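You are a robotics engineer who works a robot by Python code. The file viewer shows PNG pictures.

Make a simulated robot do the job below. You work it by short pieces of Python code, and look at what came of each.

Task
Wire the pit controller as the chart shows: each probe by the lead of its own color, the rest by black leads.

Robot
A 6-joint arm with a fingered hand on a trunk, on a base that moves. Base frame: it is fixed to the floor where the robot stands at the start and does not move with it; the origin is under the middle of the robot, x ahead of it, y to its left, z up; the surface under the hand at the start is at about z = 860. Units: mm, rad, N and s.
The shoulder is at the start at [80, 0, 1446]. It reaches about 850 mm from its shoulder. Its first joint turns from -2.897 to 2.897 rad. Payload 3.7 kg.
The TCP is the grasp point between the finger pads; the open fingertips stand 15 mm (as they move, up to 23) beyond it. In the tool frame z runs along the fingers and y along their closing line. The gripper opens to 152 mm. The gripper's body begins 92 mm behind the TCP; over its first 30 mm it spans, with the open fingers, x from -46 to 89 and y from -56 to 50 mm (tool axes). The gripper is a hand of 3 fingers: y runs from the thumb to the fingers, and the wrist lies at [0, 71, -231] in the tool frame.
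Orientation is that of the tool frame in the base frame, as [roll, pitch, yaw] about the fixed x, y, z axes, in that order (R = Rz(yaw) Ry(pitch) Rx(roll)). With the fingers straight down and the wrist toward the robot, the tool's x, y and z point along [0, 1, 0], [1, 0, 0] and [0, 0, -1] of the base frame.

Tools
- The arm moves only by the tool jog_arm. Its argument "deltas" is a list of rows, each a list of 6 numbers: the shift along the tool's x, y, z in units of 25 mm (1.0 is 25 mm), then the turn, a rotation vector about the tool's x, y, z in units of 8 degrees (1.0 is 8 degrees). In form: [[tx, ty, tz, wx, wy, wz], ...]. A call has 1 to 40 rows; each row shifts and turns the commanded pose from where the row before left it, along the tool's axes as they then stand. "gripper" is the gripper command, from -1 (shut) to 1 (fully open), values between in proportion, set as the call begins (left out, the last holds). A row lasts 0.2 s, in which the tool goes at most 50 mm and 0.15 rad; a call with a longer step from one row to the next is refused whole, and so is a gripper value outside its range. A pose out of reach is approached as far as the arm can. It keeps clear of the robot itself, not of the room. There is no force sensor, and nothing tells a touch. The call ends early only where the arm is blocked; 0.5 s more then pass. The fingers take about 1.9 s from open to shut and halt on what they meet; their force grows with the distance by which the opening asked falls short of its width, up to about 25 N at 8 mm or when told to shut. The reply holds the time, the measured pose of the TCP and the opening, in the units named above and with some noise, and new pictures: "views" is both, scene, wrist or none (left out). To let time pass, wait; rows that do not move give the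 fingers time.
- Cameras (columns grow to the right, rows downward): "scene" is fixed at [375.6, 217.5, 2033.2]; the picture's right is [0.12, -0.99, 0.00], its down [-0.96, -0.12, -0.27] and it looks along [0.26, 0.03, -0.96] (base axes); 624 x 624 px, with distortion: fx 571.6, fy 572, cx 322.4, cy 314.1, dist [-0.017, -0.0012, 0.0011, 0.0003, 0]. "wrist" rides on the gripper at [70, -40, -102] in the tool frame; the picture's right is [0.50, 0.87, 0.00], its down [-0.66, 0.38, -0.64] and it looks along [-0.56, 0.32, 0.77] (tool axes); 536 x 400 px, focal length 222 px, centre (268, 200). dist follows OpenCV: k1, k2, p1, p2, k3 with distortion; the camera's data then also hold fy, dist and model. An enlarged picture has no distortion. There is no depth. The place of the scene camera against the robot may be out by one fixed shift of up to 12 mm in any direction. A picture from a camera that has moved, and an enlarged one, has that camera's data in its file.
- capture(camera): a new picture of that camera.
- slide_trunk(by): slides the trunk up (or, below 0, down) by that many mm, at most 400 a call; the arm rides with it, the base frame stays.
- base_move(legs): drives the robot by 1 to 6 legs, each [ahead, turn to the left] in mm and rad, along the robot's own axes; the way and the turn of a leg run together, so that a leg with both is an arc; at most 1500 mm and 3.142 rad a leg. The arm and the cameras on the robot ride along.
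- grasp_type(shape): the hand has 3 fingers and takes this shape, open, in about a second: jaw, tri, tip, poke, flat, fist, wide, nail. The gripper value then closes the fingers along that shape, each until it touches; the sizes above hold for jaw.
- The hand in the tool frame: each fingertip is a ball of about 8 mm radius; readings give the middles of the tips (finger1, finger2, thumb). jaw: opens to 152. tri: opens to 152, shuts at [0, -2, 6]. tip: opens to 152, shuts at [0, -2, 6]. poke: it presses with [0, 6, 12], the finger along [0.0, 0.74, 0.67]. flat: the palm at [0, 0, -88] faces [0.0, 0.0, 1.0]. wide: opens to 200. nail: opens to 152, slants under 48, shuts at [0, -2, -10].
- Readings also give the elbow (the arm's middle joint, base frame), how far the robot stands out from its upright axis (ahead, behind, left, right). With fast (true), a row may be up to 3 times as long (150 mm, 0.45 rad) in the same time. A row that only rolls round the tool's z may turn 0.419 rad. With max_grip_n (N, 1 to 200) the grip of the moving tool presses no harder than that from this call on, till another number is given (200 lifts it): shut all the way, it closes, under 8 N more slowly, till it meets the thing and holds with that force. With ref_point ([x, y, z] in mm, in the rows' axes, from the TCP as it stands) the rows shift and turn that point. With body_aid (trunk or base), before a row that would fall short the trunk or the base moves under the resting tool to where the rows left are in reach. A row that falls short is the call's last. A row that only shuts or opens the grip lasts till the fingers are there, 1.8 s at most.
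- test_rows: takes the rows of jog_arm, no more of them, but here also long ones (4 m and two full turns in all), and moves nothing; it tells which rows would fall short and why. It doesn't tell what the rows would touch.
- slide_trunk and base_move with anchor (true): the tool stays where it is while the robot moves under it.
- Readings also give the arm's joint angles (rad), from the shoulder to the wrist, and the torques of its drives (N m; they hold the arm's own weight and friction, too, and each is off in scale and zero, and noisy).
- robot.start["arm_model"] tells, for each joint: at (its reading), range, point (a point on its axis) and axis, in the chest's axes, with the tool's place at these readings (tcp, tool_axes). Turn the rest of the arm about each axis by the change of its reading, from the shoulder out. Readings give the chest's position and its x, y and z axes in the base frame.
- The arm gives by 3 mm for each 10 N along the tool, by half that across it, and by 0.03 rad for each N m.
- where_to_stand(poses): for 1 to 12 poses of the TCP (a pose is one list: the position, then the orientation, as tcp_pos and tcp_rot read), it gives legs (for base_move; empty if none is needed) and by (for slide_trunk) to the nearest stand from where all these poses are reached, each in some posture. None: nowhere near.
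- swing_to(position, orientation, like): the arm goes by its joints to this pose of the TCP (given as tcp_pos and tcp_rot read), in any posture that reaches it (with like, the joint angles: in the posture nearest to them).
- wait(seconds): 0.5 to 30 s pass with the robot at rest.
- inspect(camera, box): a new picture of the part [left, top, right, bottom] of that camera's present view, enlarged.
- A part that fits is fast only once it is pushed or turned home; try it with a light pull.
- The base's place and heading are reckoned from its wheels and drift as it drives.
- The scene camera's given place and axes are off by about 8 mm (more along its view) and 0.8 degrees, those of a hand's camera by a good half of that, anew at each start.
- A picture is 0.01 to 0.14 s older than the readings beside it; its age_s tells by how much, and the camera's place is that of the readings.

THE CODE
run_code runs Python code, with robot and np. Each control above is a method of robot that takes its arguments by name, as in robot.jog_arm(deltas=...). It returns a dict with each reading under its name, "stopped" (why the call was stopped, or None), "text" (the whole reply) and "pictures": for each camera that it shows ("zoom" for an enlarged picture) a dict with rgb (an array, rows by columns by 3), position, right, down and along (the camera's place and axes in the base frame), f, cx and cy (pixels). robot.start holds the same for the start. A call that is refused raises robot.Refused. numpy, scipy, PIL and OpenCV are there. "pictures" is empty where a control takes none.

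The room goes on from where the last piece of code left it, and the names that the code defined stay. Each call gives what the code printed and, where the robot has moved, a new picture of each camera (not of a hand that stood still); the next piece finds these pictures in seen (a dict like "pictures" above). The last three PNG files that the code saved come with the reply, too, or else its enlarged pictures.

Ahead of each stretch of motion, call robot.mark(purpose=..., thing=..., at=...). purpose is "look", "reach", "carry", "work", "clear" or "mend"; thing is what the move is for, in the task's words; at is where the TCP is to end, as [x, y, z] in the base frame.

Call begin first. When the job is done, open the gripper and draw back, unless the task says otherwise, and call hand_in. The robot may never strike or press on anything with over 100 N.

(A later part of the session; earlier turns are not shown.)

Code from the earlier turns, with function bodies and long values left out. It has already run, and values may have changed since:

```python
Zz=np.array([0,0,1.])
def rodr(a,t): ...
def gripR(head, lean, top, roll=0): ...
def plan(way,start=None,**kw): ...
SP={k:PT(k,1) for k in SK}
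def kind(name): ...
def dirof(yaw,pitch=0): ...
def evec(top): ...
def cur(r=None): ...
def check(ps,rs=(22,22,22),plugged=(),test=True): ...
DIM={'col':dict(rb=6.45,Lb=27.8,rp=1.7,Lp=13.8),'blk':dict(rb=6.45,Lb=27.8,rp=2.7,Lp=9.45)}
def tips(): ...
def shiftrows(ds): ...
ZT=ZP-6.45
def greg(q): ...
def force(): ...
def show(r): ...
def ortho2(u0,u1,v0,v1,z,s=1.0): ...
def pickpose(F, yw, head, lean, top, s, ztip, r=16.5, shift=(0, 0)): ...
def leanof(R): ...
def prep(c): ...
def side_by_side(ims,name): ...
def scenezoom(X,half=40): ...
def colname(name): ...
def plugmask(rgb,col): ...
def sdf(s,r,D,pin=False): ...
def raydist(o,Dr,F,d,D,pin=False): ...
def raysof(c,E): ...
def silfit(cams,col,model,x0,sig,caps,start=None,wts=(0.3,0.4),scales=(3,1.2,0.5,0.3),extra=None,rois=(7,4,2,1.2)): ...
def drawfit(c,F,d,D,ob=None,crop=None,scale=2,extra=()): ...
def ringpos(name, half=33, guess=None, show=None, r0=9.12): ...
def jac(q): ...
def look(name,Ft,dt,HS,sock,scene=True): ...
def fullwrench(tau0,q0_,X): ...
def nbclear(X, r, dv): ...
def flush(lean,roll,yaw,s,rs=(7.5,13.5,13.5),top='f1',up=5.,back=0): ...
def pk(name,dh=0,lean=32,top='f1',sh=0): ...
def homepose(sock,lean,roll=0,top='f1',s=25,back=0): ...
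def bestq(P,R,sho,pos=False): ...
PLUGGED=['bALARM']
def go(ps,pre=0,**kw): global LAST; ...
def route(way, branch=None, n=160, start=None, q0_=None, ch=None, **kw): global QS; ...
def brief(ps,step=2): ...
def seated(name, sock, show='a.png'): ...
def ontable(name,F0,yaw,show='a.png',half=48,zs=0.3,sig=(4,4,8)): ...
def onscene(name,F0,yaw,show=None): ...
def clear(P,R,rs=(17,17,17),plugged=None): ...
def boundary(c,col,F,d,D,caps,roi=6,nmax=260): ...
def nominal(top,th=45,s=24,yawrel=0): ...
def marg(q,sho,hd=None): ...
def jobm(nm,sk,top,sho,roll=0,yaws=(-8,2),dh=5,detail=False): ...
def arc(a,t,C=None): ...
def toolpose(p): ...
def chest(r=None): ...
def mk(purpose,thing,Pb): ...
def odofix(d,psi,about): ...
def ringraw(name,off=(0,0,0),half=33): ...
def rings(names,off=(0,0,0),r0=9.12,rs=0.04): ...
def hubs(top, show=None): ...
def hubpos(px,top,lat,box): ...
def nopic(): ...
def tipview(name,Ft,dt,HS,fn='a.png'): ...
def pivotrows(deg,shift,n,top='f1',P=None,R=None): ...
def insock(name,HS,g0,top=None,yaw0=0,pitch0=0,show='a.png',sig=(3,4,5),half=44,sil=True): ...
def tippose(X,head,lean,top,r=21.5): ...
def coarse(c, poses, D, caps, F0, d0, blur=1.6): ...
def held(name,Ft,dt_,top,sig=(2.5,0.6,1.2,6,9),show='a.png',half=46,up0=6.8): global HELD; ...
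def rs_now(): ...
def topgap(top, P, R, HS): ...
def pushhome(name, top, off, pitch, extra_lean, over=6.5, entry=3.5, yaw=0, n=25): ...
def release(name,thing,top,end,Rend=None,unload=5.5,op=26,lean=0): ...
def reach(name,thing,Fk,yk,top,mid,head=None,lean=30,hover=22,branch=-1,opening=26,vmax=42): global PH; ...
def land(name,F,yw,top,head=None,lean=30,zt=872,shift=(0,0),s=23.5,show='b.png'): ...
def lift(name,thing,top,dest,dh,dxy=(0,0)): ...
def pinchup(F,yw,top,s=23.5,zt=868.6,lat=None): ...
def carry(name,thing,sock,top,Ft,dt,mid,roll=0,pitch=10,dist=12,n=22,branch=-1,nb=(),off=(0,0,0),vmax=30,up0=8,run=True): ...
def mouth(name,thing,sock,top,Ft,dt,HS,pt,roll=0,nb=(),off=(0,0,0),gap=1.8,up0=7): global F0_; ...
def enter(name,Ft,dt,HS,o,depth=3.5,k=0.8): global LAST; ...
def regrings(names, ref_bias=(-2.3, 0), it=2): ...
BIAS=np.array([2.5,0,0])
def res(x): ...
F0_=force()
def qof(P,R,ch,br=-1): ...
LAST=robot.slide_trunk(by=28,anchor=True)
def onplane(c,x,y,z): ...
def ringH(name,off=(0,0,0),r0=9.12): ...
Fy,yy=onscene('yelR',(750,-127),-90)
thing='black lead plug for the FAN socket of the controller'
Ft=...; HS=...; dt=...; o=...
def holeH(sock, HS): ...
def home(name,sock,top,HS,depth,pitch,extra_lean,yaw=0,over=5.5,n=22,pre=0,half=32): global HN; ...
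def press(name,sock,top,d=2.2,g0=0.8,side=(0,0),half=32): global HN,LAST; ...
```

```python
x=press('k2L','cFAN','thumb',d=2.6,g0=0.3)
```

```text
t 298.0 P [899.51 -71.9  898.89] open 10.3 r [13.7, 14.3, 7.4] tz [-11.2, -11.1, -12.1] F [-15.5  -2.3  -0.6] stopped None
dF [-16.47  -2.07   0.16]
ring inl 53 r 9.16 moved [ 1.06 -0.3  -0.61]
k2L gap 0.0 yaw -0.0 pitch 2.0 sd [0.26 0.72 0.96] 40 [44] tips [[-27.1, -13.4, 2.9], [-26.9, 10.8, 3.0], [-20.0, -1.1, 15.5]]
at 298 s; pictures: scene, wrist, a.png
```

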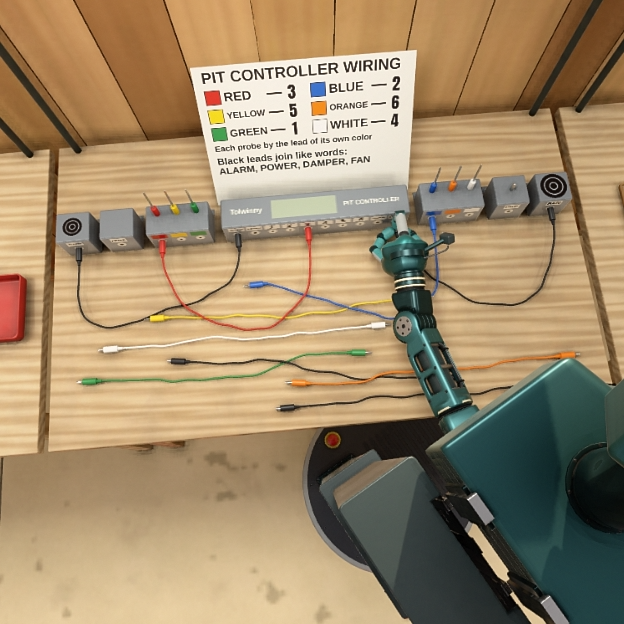

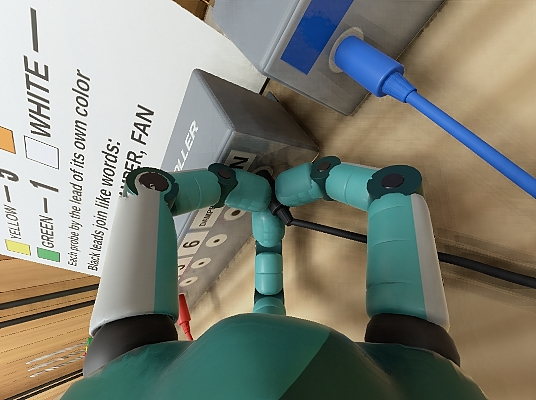

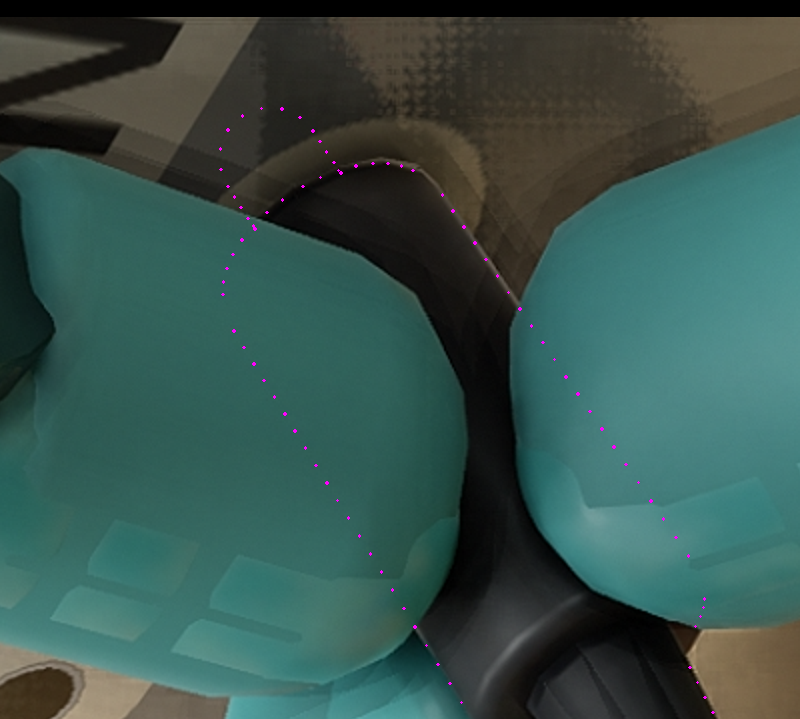

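```python
release('k2L',thing,'thumb',[-54,-4,36],gripR(-3,56,'thumb'),unload=9,lean=2)
PLUGGED.append('cFAN'); seated('k2L','cFAN')
im=ortho2(660,960,-300,280,ZT+3,2.6); im.save('b.png')
```

```text
rows 6 clear {'table': (19.9, 'f23'), 'box': (-6.2, 'thumb2'), 'probe': (74.9, 'f13'), 'chart': (81.7, 'thumb3'), 'plugs': (22.5, 'f16')} margin [1.42 0.93 0.73 1.45 0.51 0.55] max dq 0.34 nan 0 elbow min z 1027 qend [-1.44 -0.22  1.84  1.42  0.44  1.69]
every row is in reach
t 299.8 P [853.06 -75.88 934.87] open 26.5 r [21.3, 20.8, 20.5] tz [-10.6, -9.9, -9.8] F [ 3.4 -0.8 -0.9] stopped None
  err [ 7.55  0.02 -0.02] mrad [ 6.9  -0.07 -2.22] q [-1.43 -0.21  1.83  1.43  0.43  1.69]
at 300 s; pictures: scene, wrist, a.png, b.png
```

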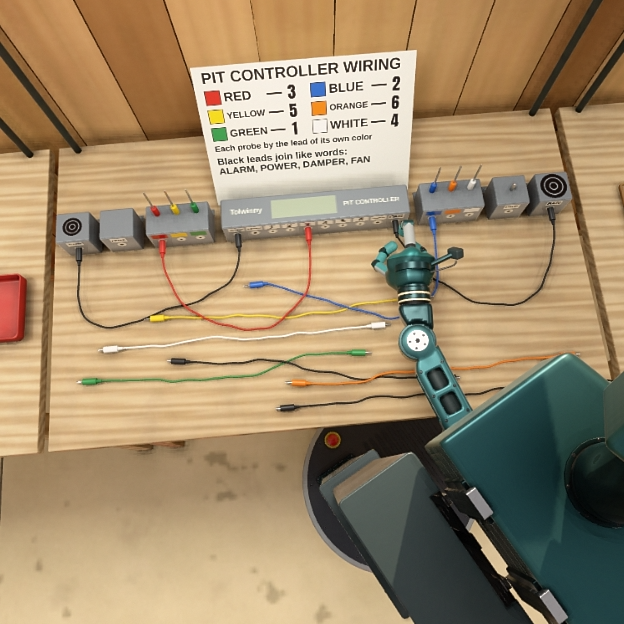

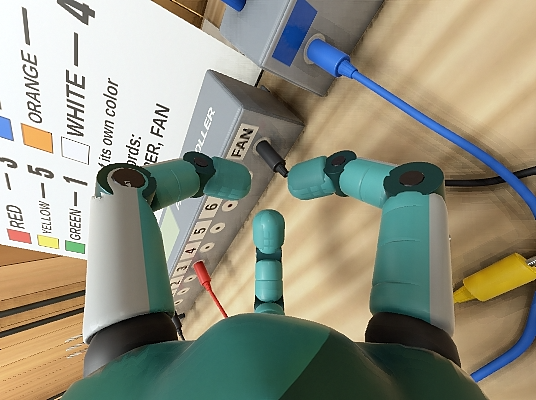

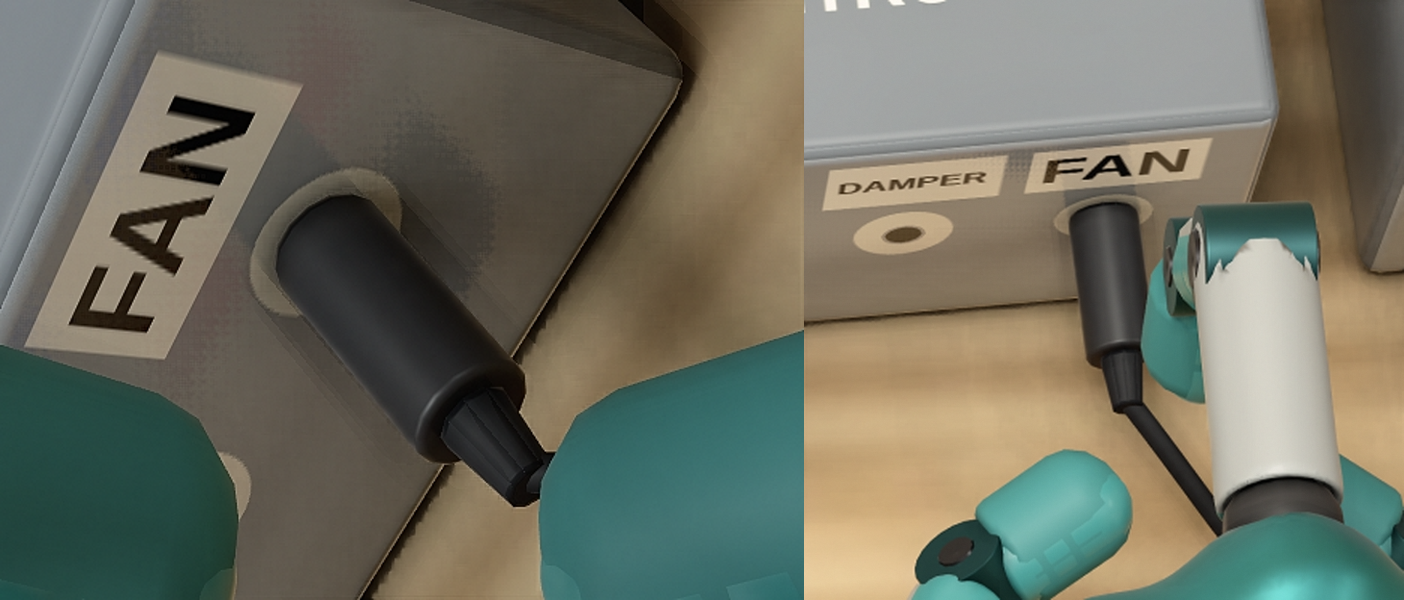

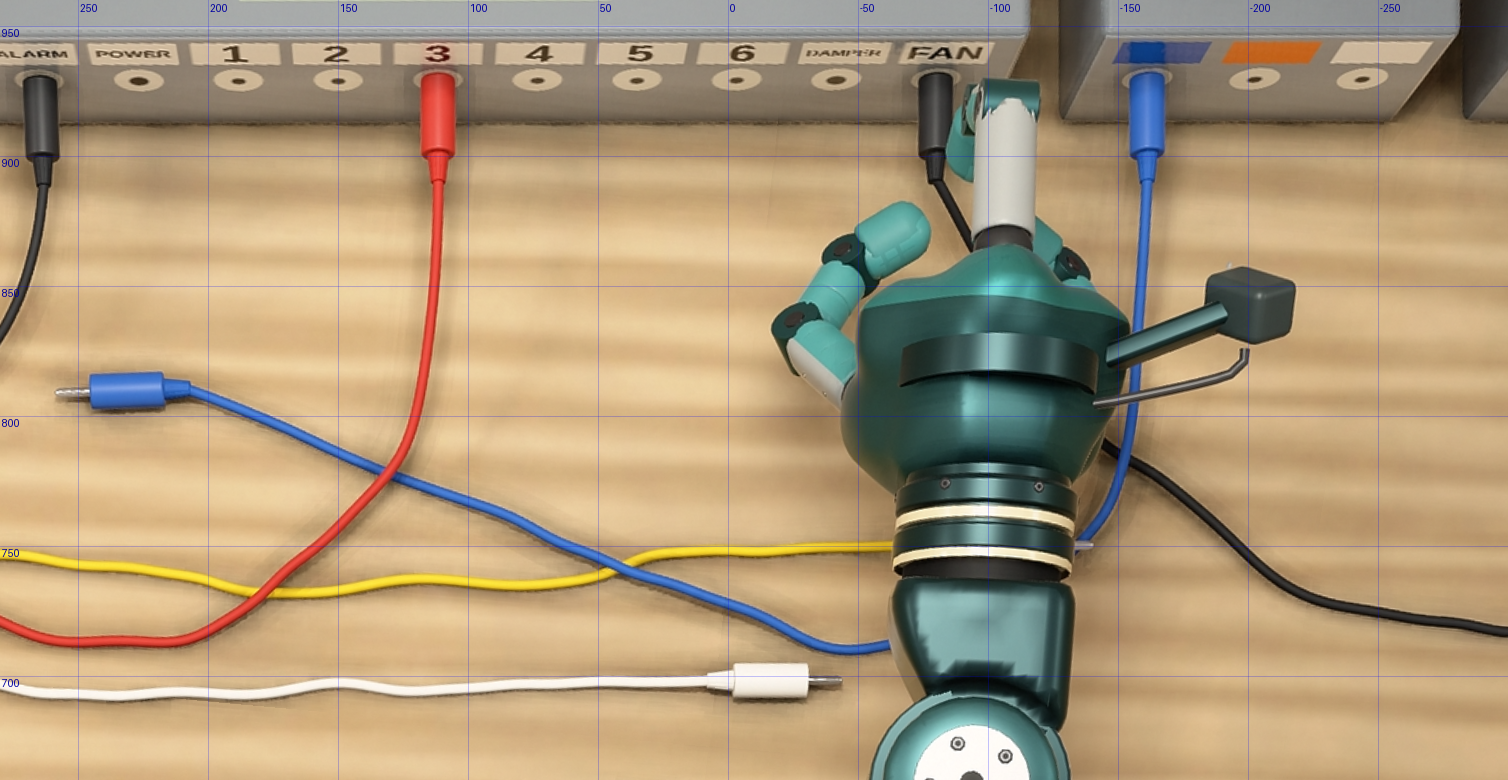

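```python
thing='yellow lead plug for socket 5'
if reach('yelR',thing,Fy+[-2,0,0],yy,'f1',[[805,-92,942]],head=-88,hover=24):
    F,yw=ontable('yelR',Fy-BIAS,yy)
```

```text
[(853, -76, 935, 56), (847, -78, 937, 56), (834, -82, 940, 49), (818, -88, 942, 36), (797, -95, 941, 28), (772, -103, 928, 30), (744, -114, 892, 30)]
at pick {'table': (2.4, 'f23'), 'box': (82.6, 'cam'), 'probe': (121.8, 'cam'), 'chart': (160.1, 'cam'), 'plugs': (64.0, 'thumb7')} 
rows 18 clear {'table': (26.6, 'f23'), 'box': (47.4, 'thumb0'), 'probe': (102.7, 'thumb3'), 'chart': (125.8, 'thumb3'), 'plugs': (38.5, 'f20')} margin [1.4  0.88 0.37 1.44 0.44 0.24] max dq 0.18 nan 0 elbow min z 1026 qend [-1.46  0.02  2.   -0.3  -1.49  2.77]
every row is in reach
t 303.9 P [ 745.8  -113.76  891.74] open 26.5 r [21.3, 20.8, 20.5] tz [-10.6, -9.9, -9.8] F [ 1.2 -0.2 -0.6] stopped None
  err [ 1.38  0.48 -0.27] mrad [ 3.74 -1.27 -3.63] q [-1.46  0.01  2.   -0.3  -1.49  2.77]
yelR sil [ 745.9  -124.98  -93.94  863.23] [190] [132] edge [ 746.35 -125.12  -91.84  863.36] 35 34
at 304 s; pictures: scene, wrist, a.png
```

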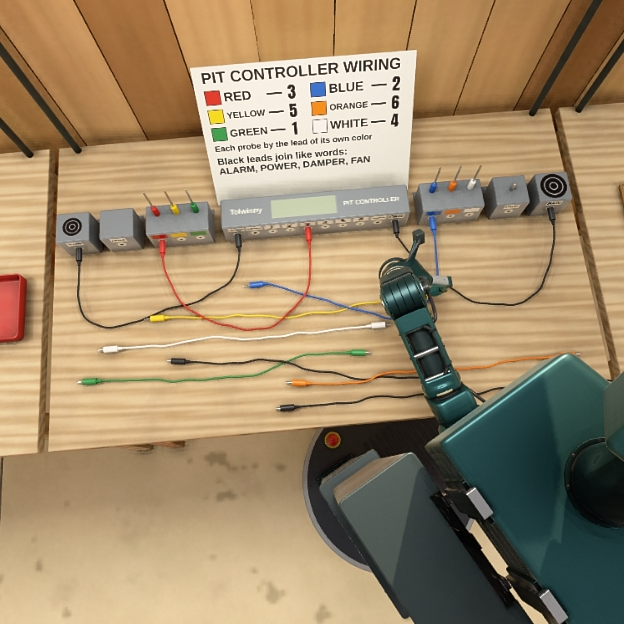

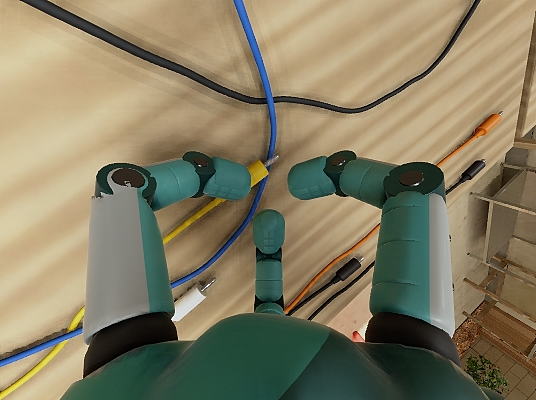

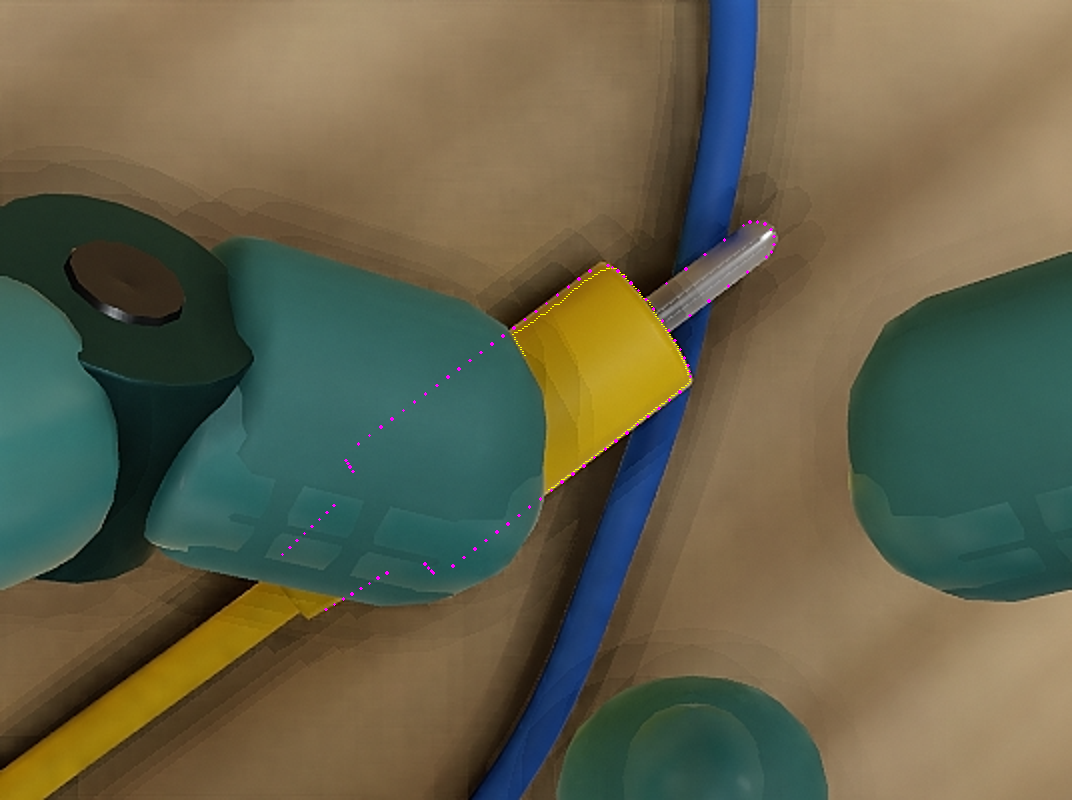

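```python
M=F-17*dirof(yw); Ph,Rh=tippose([M[0],M[1],874.3],-88,30,'f1',21.2); P,R=cur(); print(Ph-P)
ps=plan([(Ph+[0,0,9],Rh),(Ph+[2,0,0.3],Rh),(Ph+[13,0,0],Rh),(Ph+[26,1,0],Rh)],vmax=8,v0=5,v1=3,acc=4); brief(ps,1)
if check(ps,(21.2,)*3):
    go(ps); print(tips())
    F1,yw1=ontable('yelR',F+[21,0,0],-88,sig=(6,6,20))
    T=tips(); d=dirof(yw1); print('tips',[np.round([(t-F1)@d,(t-F1)@np.cross(Zz,d),t[2]],1).tolist() for t in T])
```

```text
[  1.59  -8.44 -20.63]
[(746, -114, 892, 30), (746, -119, 888, 30), (747, -122, 881, 30), (748, -122, 874, 30), (754, -122, 871, 30), (762, -122, 871, 30), (769, -122, 871, 30), (773, -121, 871, 30)]
rows 7 clear {'table': (5.6, 'f23'), 'box': (61.3, 'cam'), 'probe': (93.4, 'cam'), 'chart': (132.1, 'cam'), 'plugs': (35.6, 'thumb7')} margin [1.4  1.16 0.57 2.56 0.52 0.23] max dq 0.03 nan 0 elbow min z 1028 qend [-1.41  0.07  1.85 -0.28 -1.39  2.74]
every row is in reach
t 305.7 P [ 772.1  -119.78  872.71] open 26.5 r [21.3, 20.8, 20.5] tz [-10.6, -9.9, -9.8] F [-0.1  0.5  0.5] stopped None
  err [-1.29  1.42  1.6 ] mrad [-3.2  -0.61  3.36] q [-1.41  0.07  1.86 -0.28 -1.39  2.73]
[[ 771.72 -132.88  892.58]
 [ 753.22 -107.02  876.32]
 [ 789.1  -105.03  875.87]]
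yelR sil [ 766.21 -122.12  -80.    862.69] [437] [243] edge [ 767.42 -121.88  -79.41  863.31] 67 60
tips [[11.6, 2.2, 892.6], [-17.2, -11.2, 876.3], [-12.6, 24.4, 875.9]]
at 306 s; pictures: scene, wrist, a.png
```

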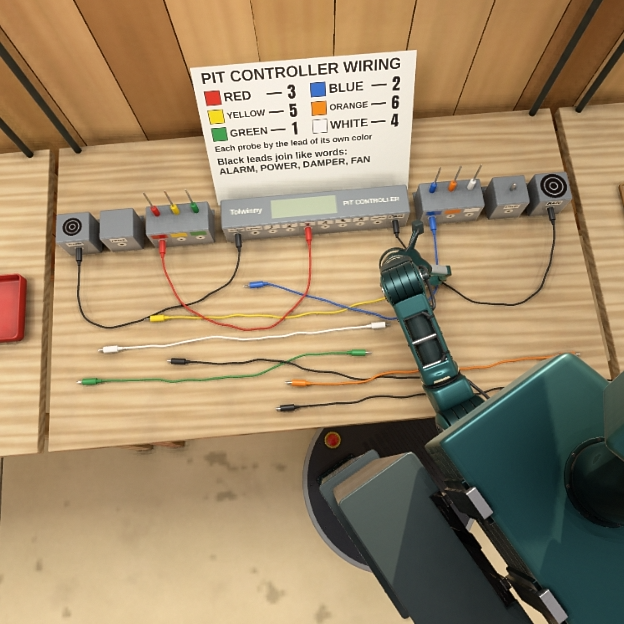

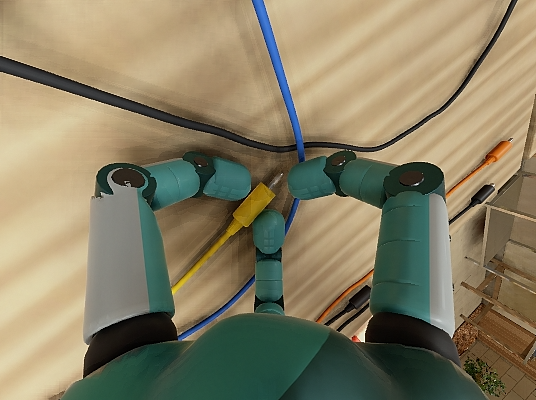

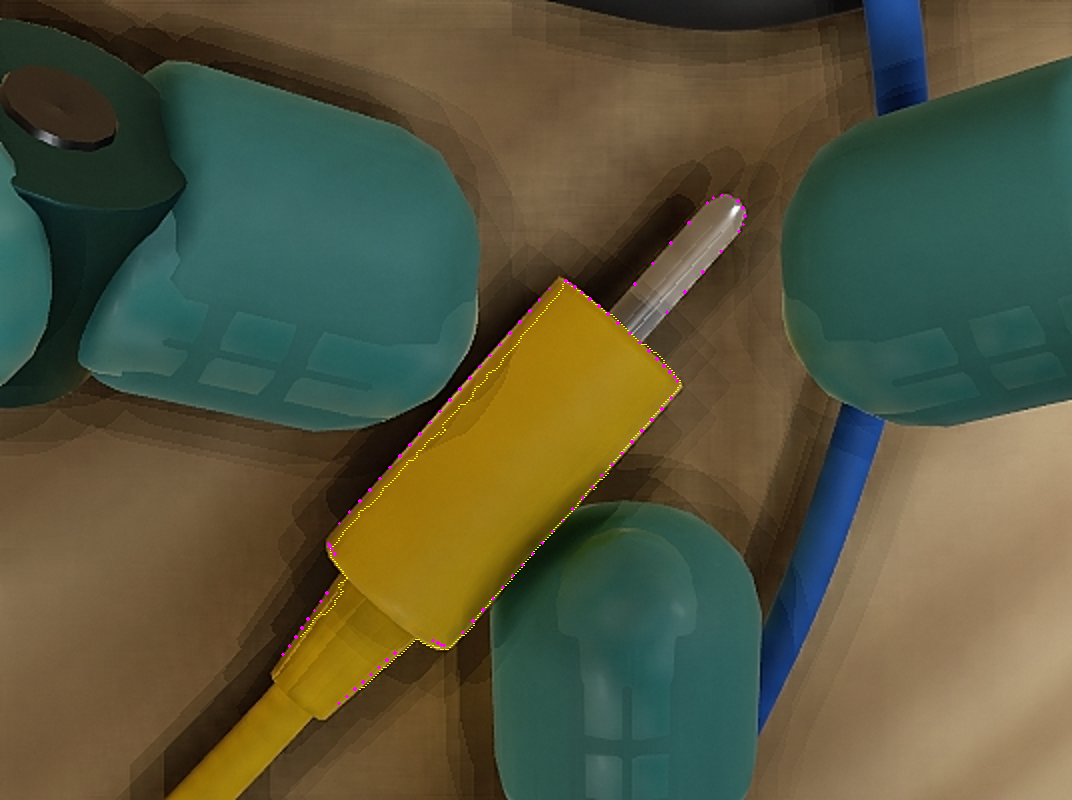

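```python
Ph,Rh=pickpose(F1,yw1,yw1-1,30,'f1',24,871.0); P,R=cur()
ps=plan([(Ph+[0,0,3.5],Rh),(Ph,Rh)],vmax=6,wmax=0.08,v0=4,v1=3,acc=4); brief(ps,1)
if check(ps,(21,)*3):
    go(ps); F1,yw1=ontable('yelR',F1,yw1,sig=(2,2,4))
    T=tips(); d=dirof(yw1); print('tips',[np.round([(t-F1)@d,(t-F1)@np.cross(Zz,d),t[2]],1).tolist() for t in T])
```

```text
[(772, -120, 873, 30), (769, -116, 873, 30), (766, -111, 872, 30), (765, -110, 868, 30)]
rows 3 clear {'table': (2.6, 'f23'), 'box': (63.4, 'cam'), 'probe': (95.6, 'cam'), 'chart': (133.6, 'cam'), 'plugs': (37.2, 'thumb7')} margin [1.43 1.17 0.65 2.58 0.61 0.26] max dq 0.05 nan 0 elbow min z 1028 qend [-1.43  0.02  1.9  -0.22 -1.36  2.65]
every row is in reach
t 306.6 P [ 765.44 -110.81  867.22] open 26.5 r [21.3, 20.8, 20.5] tz [-10.6, -9.9, -9.8] F [-0.1 -0.5  0.2] stopped None
  err [ 0.43 -0.65 -0.79] mrad [ 2.05 -1.78 -2.43] q [-1.43  0.01  1.91 -0.22 -1.36  2.64]
yelR sil [ 768.12 -122.9   -79.29  862.29] [405] [310] edge [ 768.43 -122.82  -79.35  862.36] 55 51
tips [[0.8, -1.9, 887.0], [-26.2, -18.8, 870.9], [-26.1, 17.1, 870.5]]
at 307 s; pictures: scene, wrist, a.png
```

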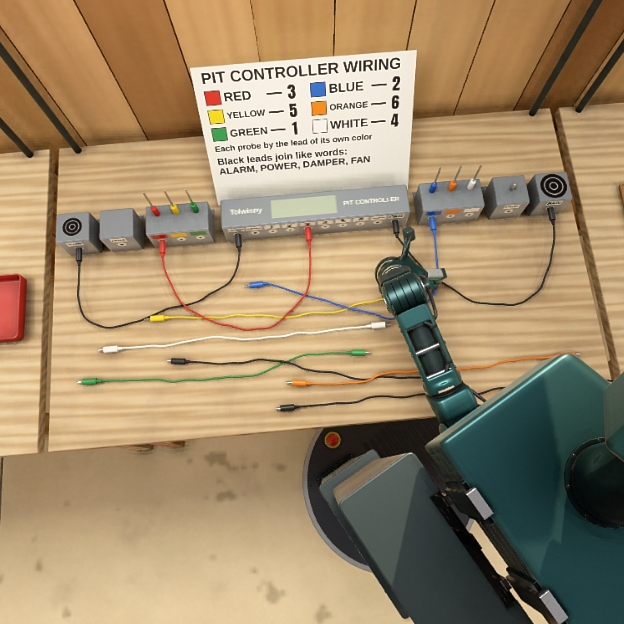

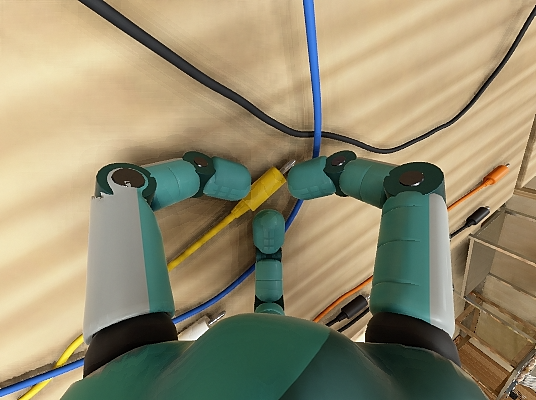

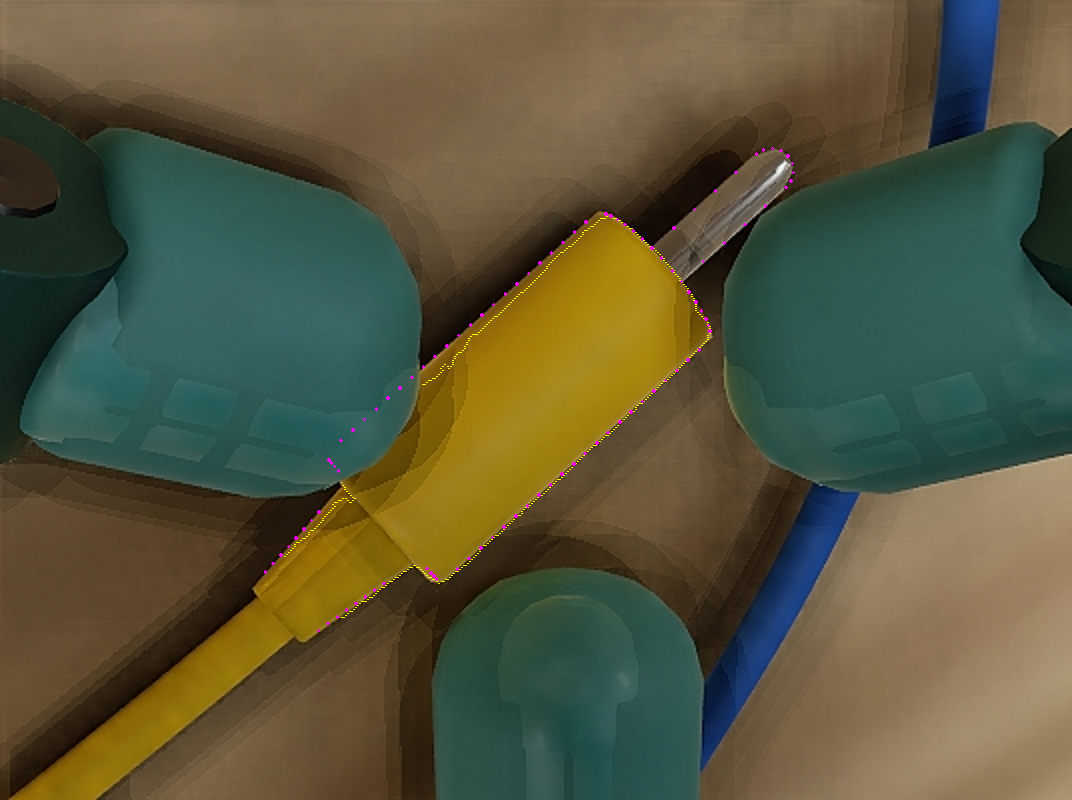

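```python
pinchup(F1,yw1,'f1',s=23.7,zt=868.0,lat=0.3)
if tips()[1:,2].mean()<871.8:
    r=lift('yelR',thing,'f1',SP['c5']-[30,0,0],8,(8,2))
    if r: Ft,dt=r
```

```text
shift [ 0.26  0.22 -0.  ] sink 2.667738959904
t 308.7 P [ 765.29 -109.27  866.83] open 10.6 r [6.0, 15.4, 15.0] tz [-13.5, -9.6, -10.0] F [ 0.4 -0.7  5.1] stopped None
tip z [881.51 871.69 871.62]
rows 5 clear {'table': (2.7, 'f23'), 'box': (68.3, 'cam'), 'probe': (113.0, 'cam'), 'chart': (141.4, 'cam'), 'plugs': (54.3, 'thumb7')} margin [1.43 1.17 0.56 2.64 0.56 0.35] max dq 0.07 nan 0 elbow min z 1028 qend [-1.43  0.03  2.01 -0.16 -1.45  2.48]
every row is in reach
t 310.2 P [ 774.59 -109.    897.98] open 9.1 r [6.0, 14.9, 15.0] tz [-10.7, -9.5, -10.0] F [-0.2 -0.7 -0.9] stopped None
  err [ 1.3  -1.73 -1.85] mrad [-3.19  1.58  8.87] q [-1.42  0.02  2.   -0.16 -1.44  2.47]
yelR coarse [ 0.87  0.36 -0.44  1.11  0.41] 69 edge [ 1.04  0.29 -0.34  0.55 -0.59] inl 54 [57] | s 24.6 yaw -71.5 pitch -4.9 th_rel 36.6 yaw_rel 0.6
at 310 s; pictures: scene, wrist, a.png
```

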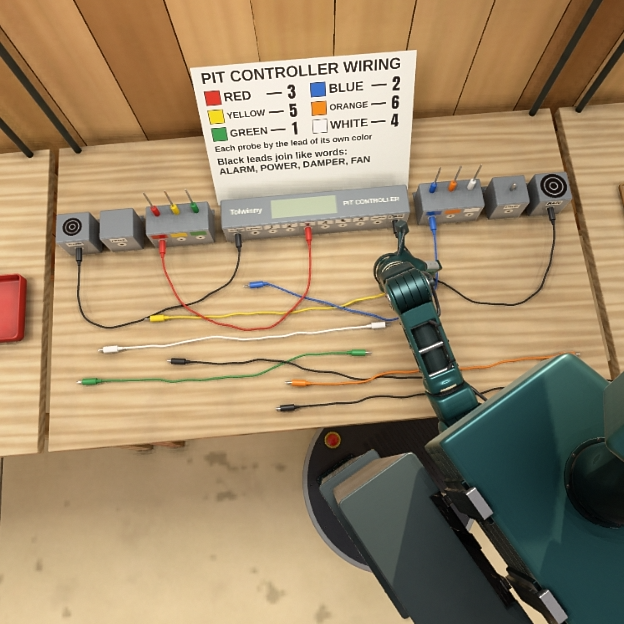

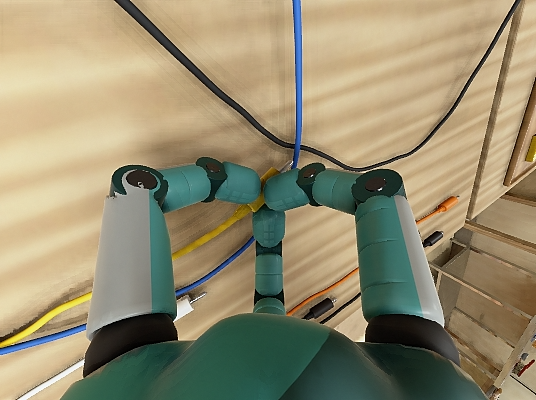

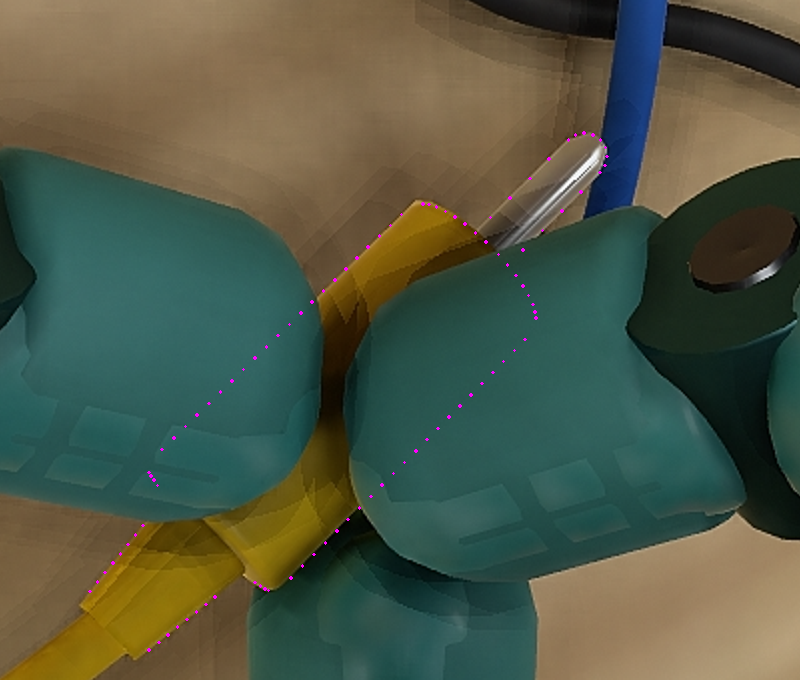

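```python
r=carry('yelR',thing,'c5','f1',Ft,dt,[([790,-85,922],None),([812,-30,930],None),([832,14,908],None)],pitch=10,n=18,nb=('c4',),up0=6.5,dist=13)
if r: Ft,dt,HS=r
```

```text
pre [870.75  38.   895.31] 46.6
[(775, -109, 898, 32), (780, -101, 909, 33), (792, -81, 923, 38), (806, -46, 929, 42), (827, 6, 913, 46), (864, 37, 896, 47)]
rows 16 clear {'table': (24.6, 'f23'), 'box': (20.8, 'f14'), 'probe': (119.0, 'cam'), 'chart': (109.3, 'f17'), 'plugs': (36.3, 'thumb4')} margin [1.42 1.1  0.44 2.44 0.57 0.53] max dq 0.12 nan 0 elbow min z 1026 qend [-1.44  0.13  1.74  0.42 -1.3   1.19]
every row is in reach
t 313.8 P [871.81  36.09 893.63] open 6.6 r [0.1, 15.0, 15.0] tz [-15.6, -9.5, -10.0] F [ 0.1  0.6 -0.2] stopped None
  err [ 1.05 -1.91 -1.68] mrad [-0.2  -0.12 -6.39] q [-1.43  0.12  1.74  0.42 -1.29  1.19]
yelR coarse [ 0.29  0.57 -1.74 -0.23  3.14] 57 edge [ 0.35  0.09 -2.15 -0.09  3.09] inl 49 [49] | s 24.8 yaw -0.5 pitch 13.1 th_rel 33.5 yaw_rel 0.5
r [ 0.1 15.  15. ]
rings [('c5', 120), ('c4', 120)] off [-0.55 -1.1   0.74  2.02] sd [0.3  0.2  0.31 6.11] radii [9.09 9.15]
tip-hole [-13.7   -1.13  -3.03]
top gap at flush by pitch [(0, 33.5, -9.0), (6, 39.5, -5.5), (12, 45.5, -1.5), (18, 51.5, 2.0)]
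at 314 s; pictures: scene, wrist, a.png
```

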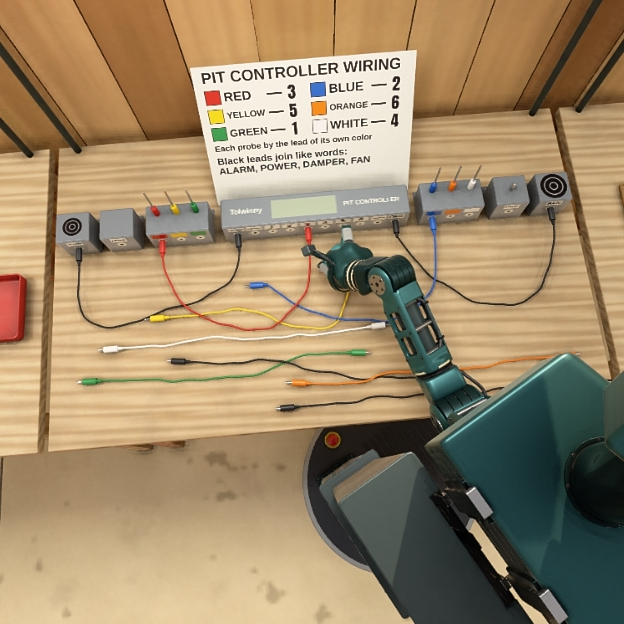

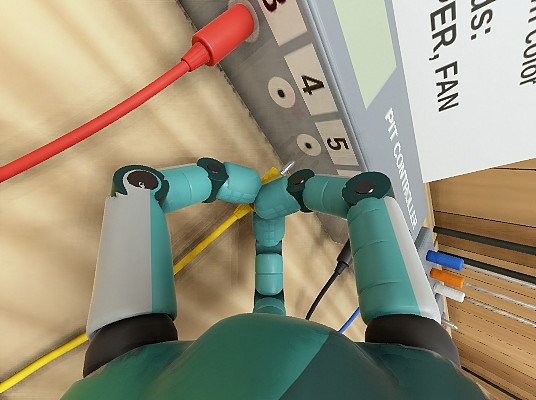

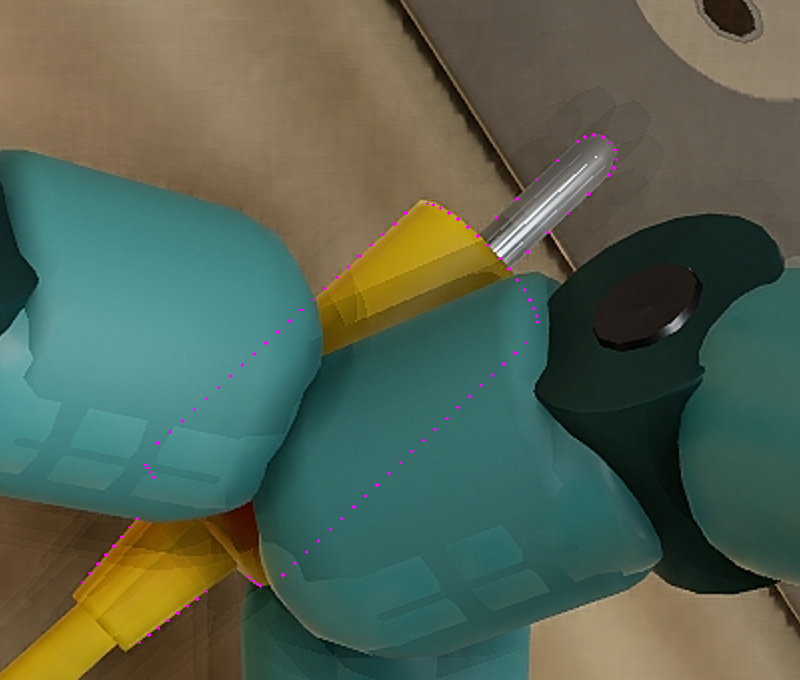

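```python
r=mouth('yelR',thing,'c5','f1',Ft,dt,HS,13,nb=('c4',),off=(0,-1,0.7),up0=8)
if r: Ft,dt,HS,o=r
```

```text
rows 3 clear {'table': (22.9, 'f23'), 'box': (9.9, 'f15'), 'probe': (167.6, 'f25'), 'chart': (97.0, 'f17'), 'plugs': (29.0, 'thumb5')} margin [1.43 1.28 0.83 2.43 0.71 1.82] max dq 0.02 nan 0 elbow min z 1035 qend [-1.42  0.16  1.7   0.43 -1.3   1.17]
every row is in reach
t 314.7 P [884.95  38.77 895.46] open 6.6 r [0.1, 15.0, 15.0] tz [-15.6, -9.5, -10.0] F [-0.1  0.2 -0.1] stopped None
  err [ 1.2   1.77 -0.84] mrad [ 1.21 -2.5   0.62] q [-1.42  0.16  1.71  0.43 -1.3   1.17]
yelR coarse [ 0.07  0.02 -1.12 -1.89 -2.15] 62 edge [ 0.18 -0.05 -0.91  0.04  0.06] inl 48 [49] | s 24.9 yaw 0.1 pitch 13.2 th_rel 33.4 yaw_rel 0.5
rings [('c5', 100), ('c4', 120)] off [ 0.34  0.3  -0.6   1.17] sd [0.29 0.21 0.33 5.98] radii [9.09 9.14]
tip-hole [-1.21  0.26 -0.  ] across the view 0.05 top gap now 14.1
at 315 s; pictures: scene, wrist, a.png
```

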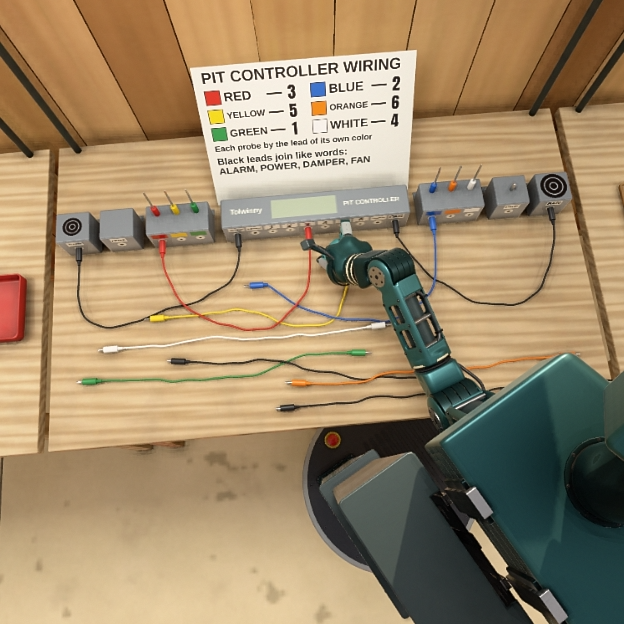

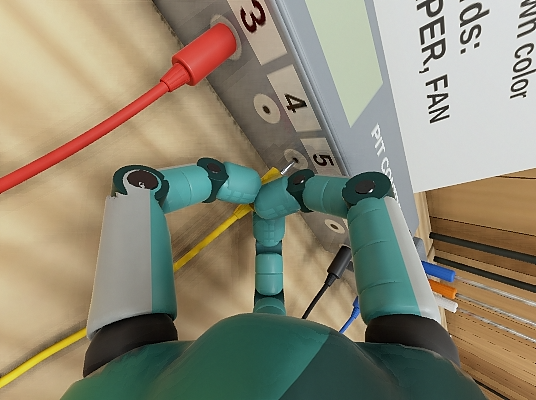

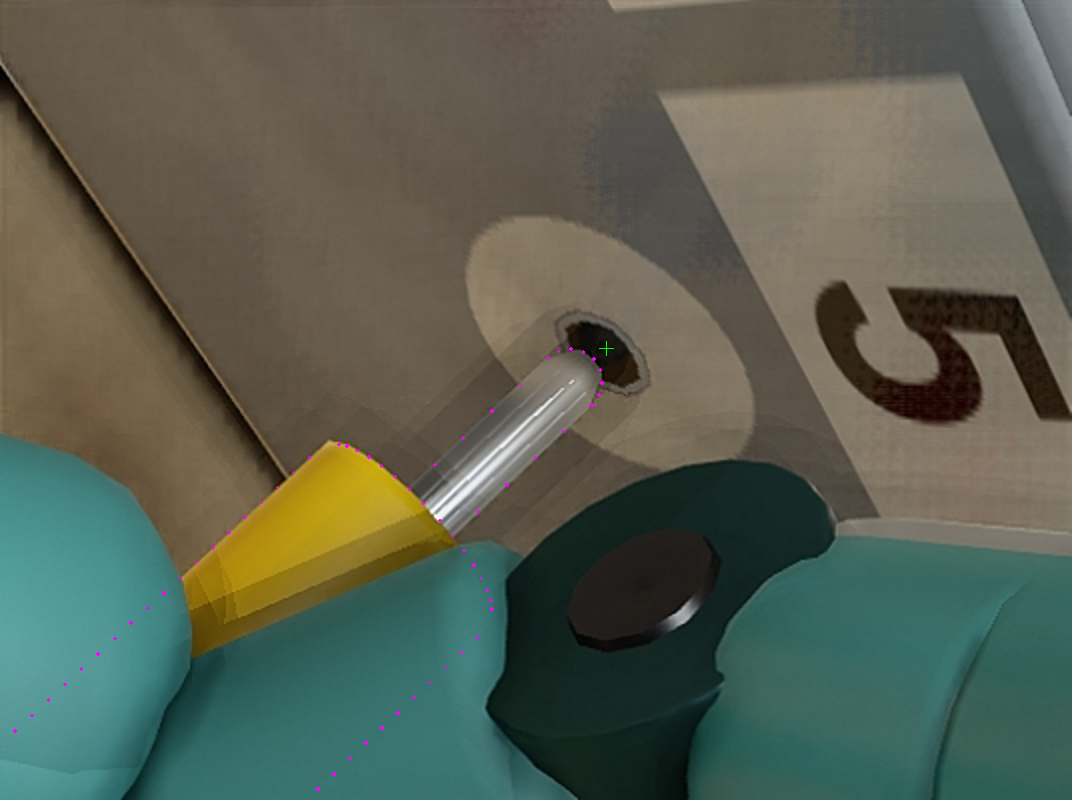

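```python
enter('yelR',Ft,dt,HS,o,depth=4.5,k=0.6)
def contact(top,P=None,R=None):
    if P is None: P,R=cur()
    pc=np.mean([np.array(t) for t,nm in zip(LAST['fingertips'],('f1','f2','thumb')) if nm!=top],0)
    return P+R@(pc+3.4*evec(top)+[0,0,10.9])
def home2(name,sock,top,HS,Ft,dt,depth,lean_add,pitch_end=2.5,over=8,n=20,half=32,yawk=1.0,run=True):
    # level the plug about the mouth of the hole, lean the hand about the pinch, then push
    global HN
    Lp=DIM[kind(name)]['Lp']; P,R=cur(); F=P+R@Ft; d=R@dt; Cp=contact(top); sc=(F-Cp)@d; arm=sc+Lp-depth-1
    sh=np.array([1.5,arm*d[1]*yawk,arm*(d[2]-np.sin(np.radians(pitch_end)))]); ax=R@np.cross([0,0,1.],evec(top))
    k=max(2,int(np.ceil(max(abs(lean_add)/3.5,abs(sh[2])/2.2)))); ps=[]
    for t in np.linspace(0,1,k+1):
        M=rodr(ax,np.radians(lean_add)*t); ps.append((Cp+M@(P-Cp)+t*sh,M@R))
    Pe,Re=ps[-1]; rest=Lp-depth-1.5+over; m=int(np.ceil(rest/3.3)); ps+=[(Pe+[rest*(i+1)/m,0,0],Re) for i in range(m)]
    print('sc',round(sc,1),'shift',sh,'lean',leanof(Re),'top gap at flush',topgap(top,Pe+[rest-over,0,0],Re,HS),'clear at flush',clear(Pe+[rest-over,0,0],Re,rs_now()))
    if not check(ps,rs_now()) or not run: return None
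    go(ps,max_grip_n=n); print('dF',force()-F0_); HN=holeH(sock,HS); return insock(name,HN,0.8,top,half=half)
```

```text
moved [ 1.11 -1.69  0.2 ] dF [-2.74 -0.52 -1.3 ] tip-hole [-0.1  -1.42  0.1 ]
at 316 s; pictures: scene, wrist, a.png
```

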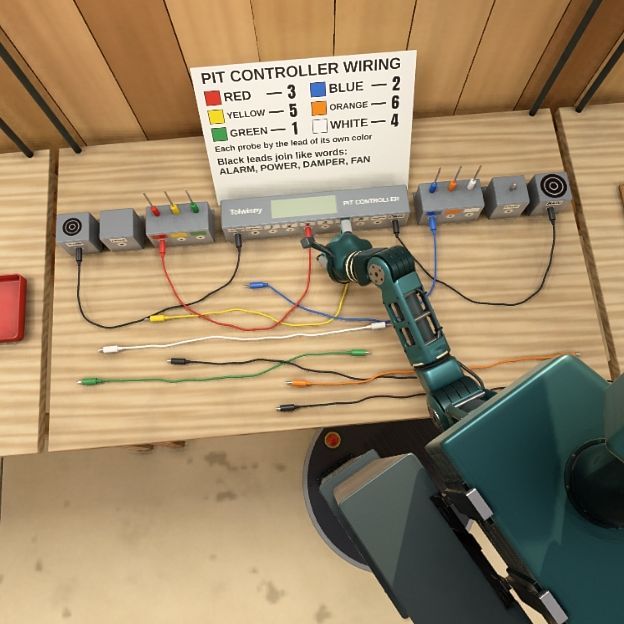

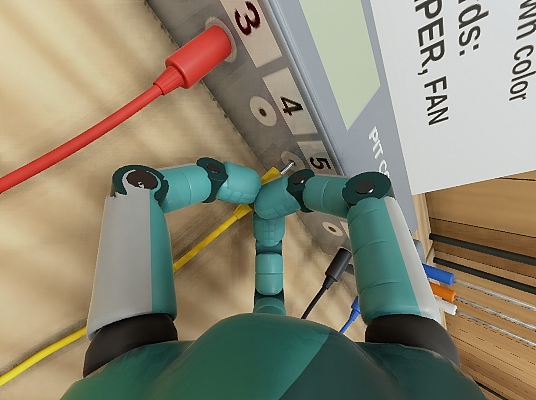

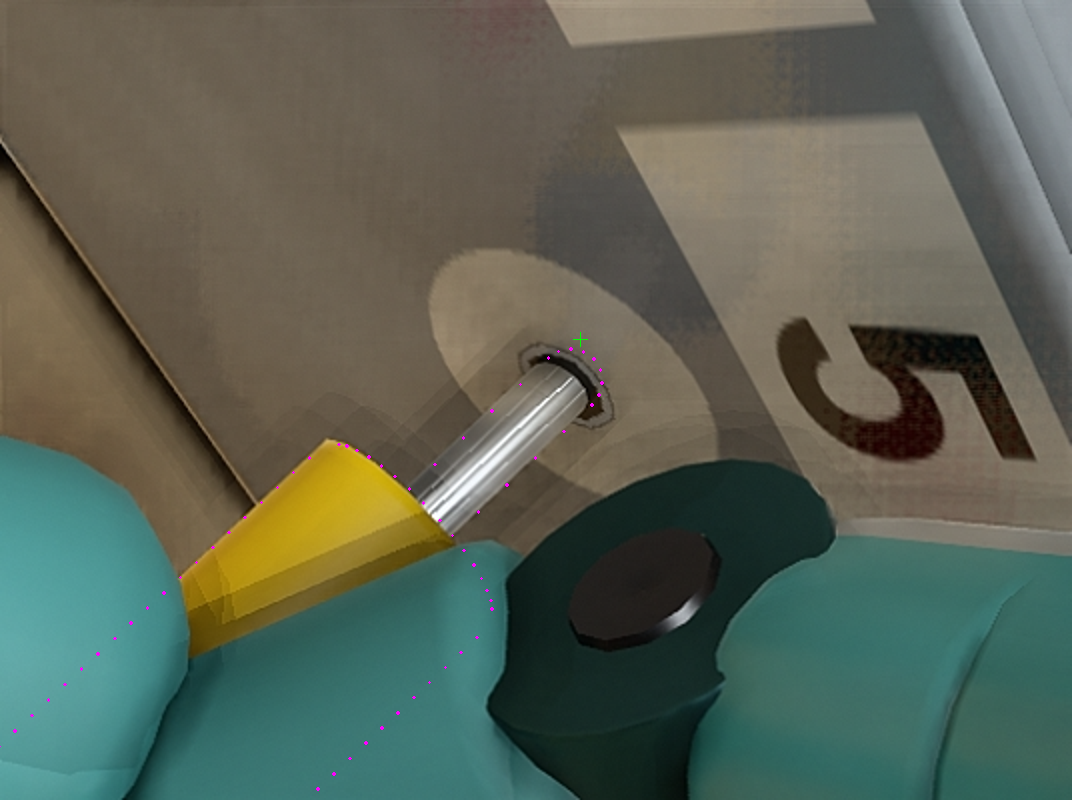

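```python
H=rings(['c5','c4'],(0,-1,0)); P,R=cur(); dep=(P+R@(Ft+13.8*dt)-H); print('tip-hole',dep)
x=home2('yelR','c5','f1',H,Ft,dt,dep[0],10,over=5.5,n=20)
```

```text
rings [('c5', 87), ('c4', 120)] off [-1.83 -0.77 -0.29  0.87] sd [0.29 0.22 0.35 5.95] radii [9.1  9.13]
tip-hole [ 2.07 -0.35 -0.21]
sc 16.1 shift [1.5  0.04 4.86] lean 56.4 top gap at flush 5.0 clear at flush {'table': (26.2, 'f23'), 'box': (3.6, 'f13'), 'probe': (159.8, 'f26'), 'chart': (93.7, 'f13'), 'plugs': (20.9, 'thumb6')}
rows 8 clear {'table': (25.0, 'f23'), 'box': (-1.9, 'f13'), 'probe': (156.6, 'f27'), 'chart': (88.2, 'f13'), 'plugs': (17.9, 'thumb6')} margin [1.42 1.23 0.84 2.43 0.7  1.84] max dq 0.07 nan 0 elbow min z 1031 qend [-1.43  0.12  1.67  0.41 -1.09  1.06]
every row is in reach
t 317.9 P [897.12  37.58 900.79] open 5.2 r [8.0, 15.0, 15.3] tz [-21.7, -10.4, -8.6] F [-10.9   0.1  -1. ] stopped None
  err [-5.34  0.41 -0.09] mrad [-6.49 15.98  1.6 ] q [-1.43  0.12  1.68  0.41 -1.11  1.07]
dF [-10.77  -0.12  -0.96]
ring inl 87 r 9.23 moved [ 1.25 -0.34  0.05]
yelR gap -2.8 yaw 0.9 pitch 7.4 sd [0.29 1.26 1.84] 23 [29] tips [[-38.6, 0.8, 14.4], [-30.2, -11.8, 7.2], [-28.6, 13.9, 5.5]]
at 318 s; pictures: scene, wrist, a.png
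```

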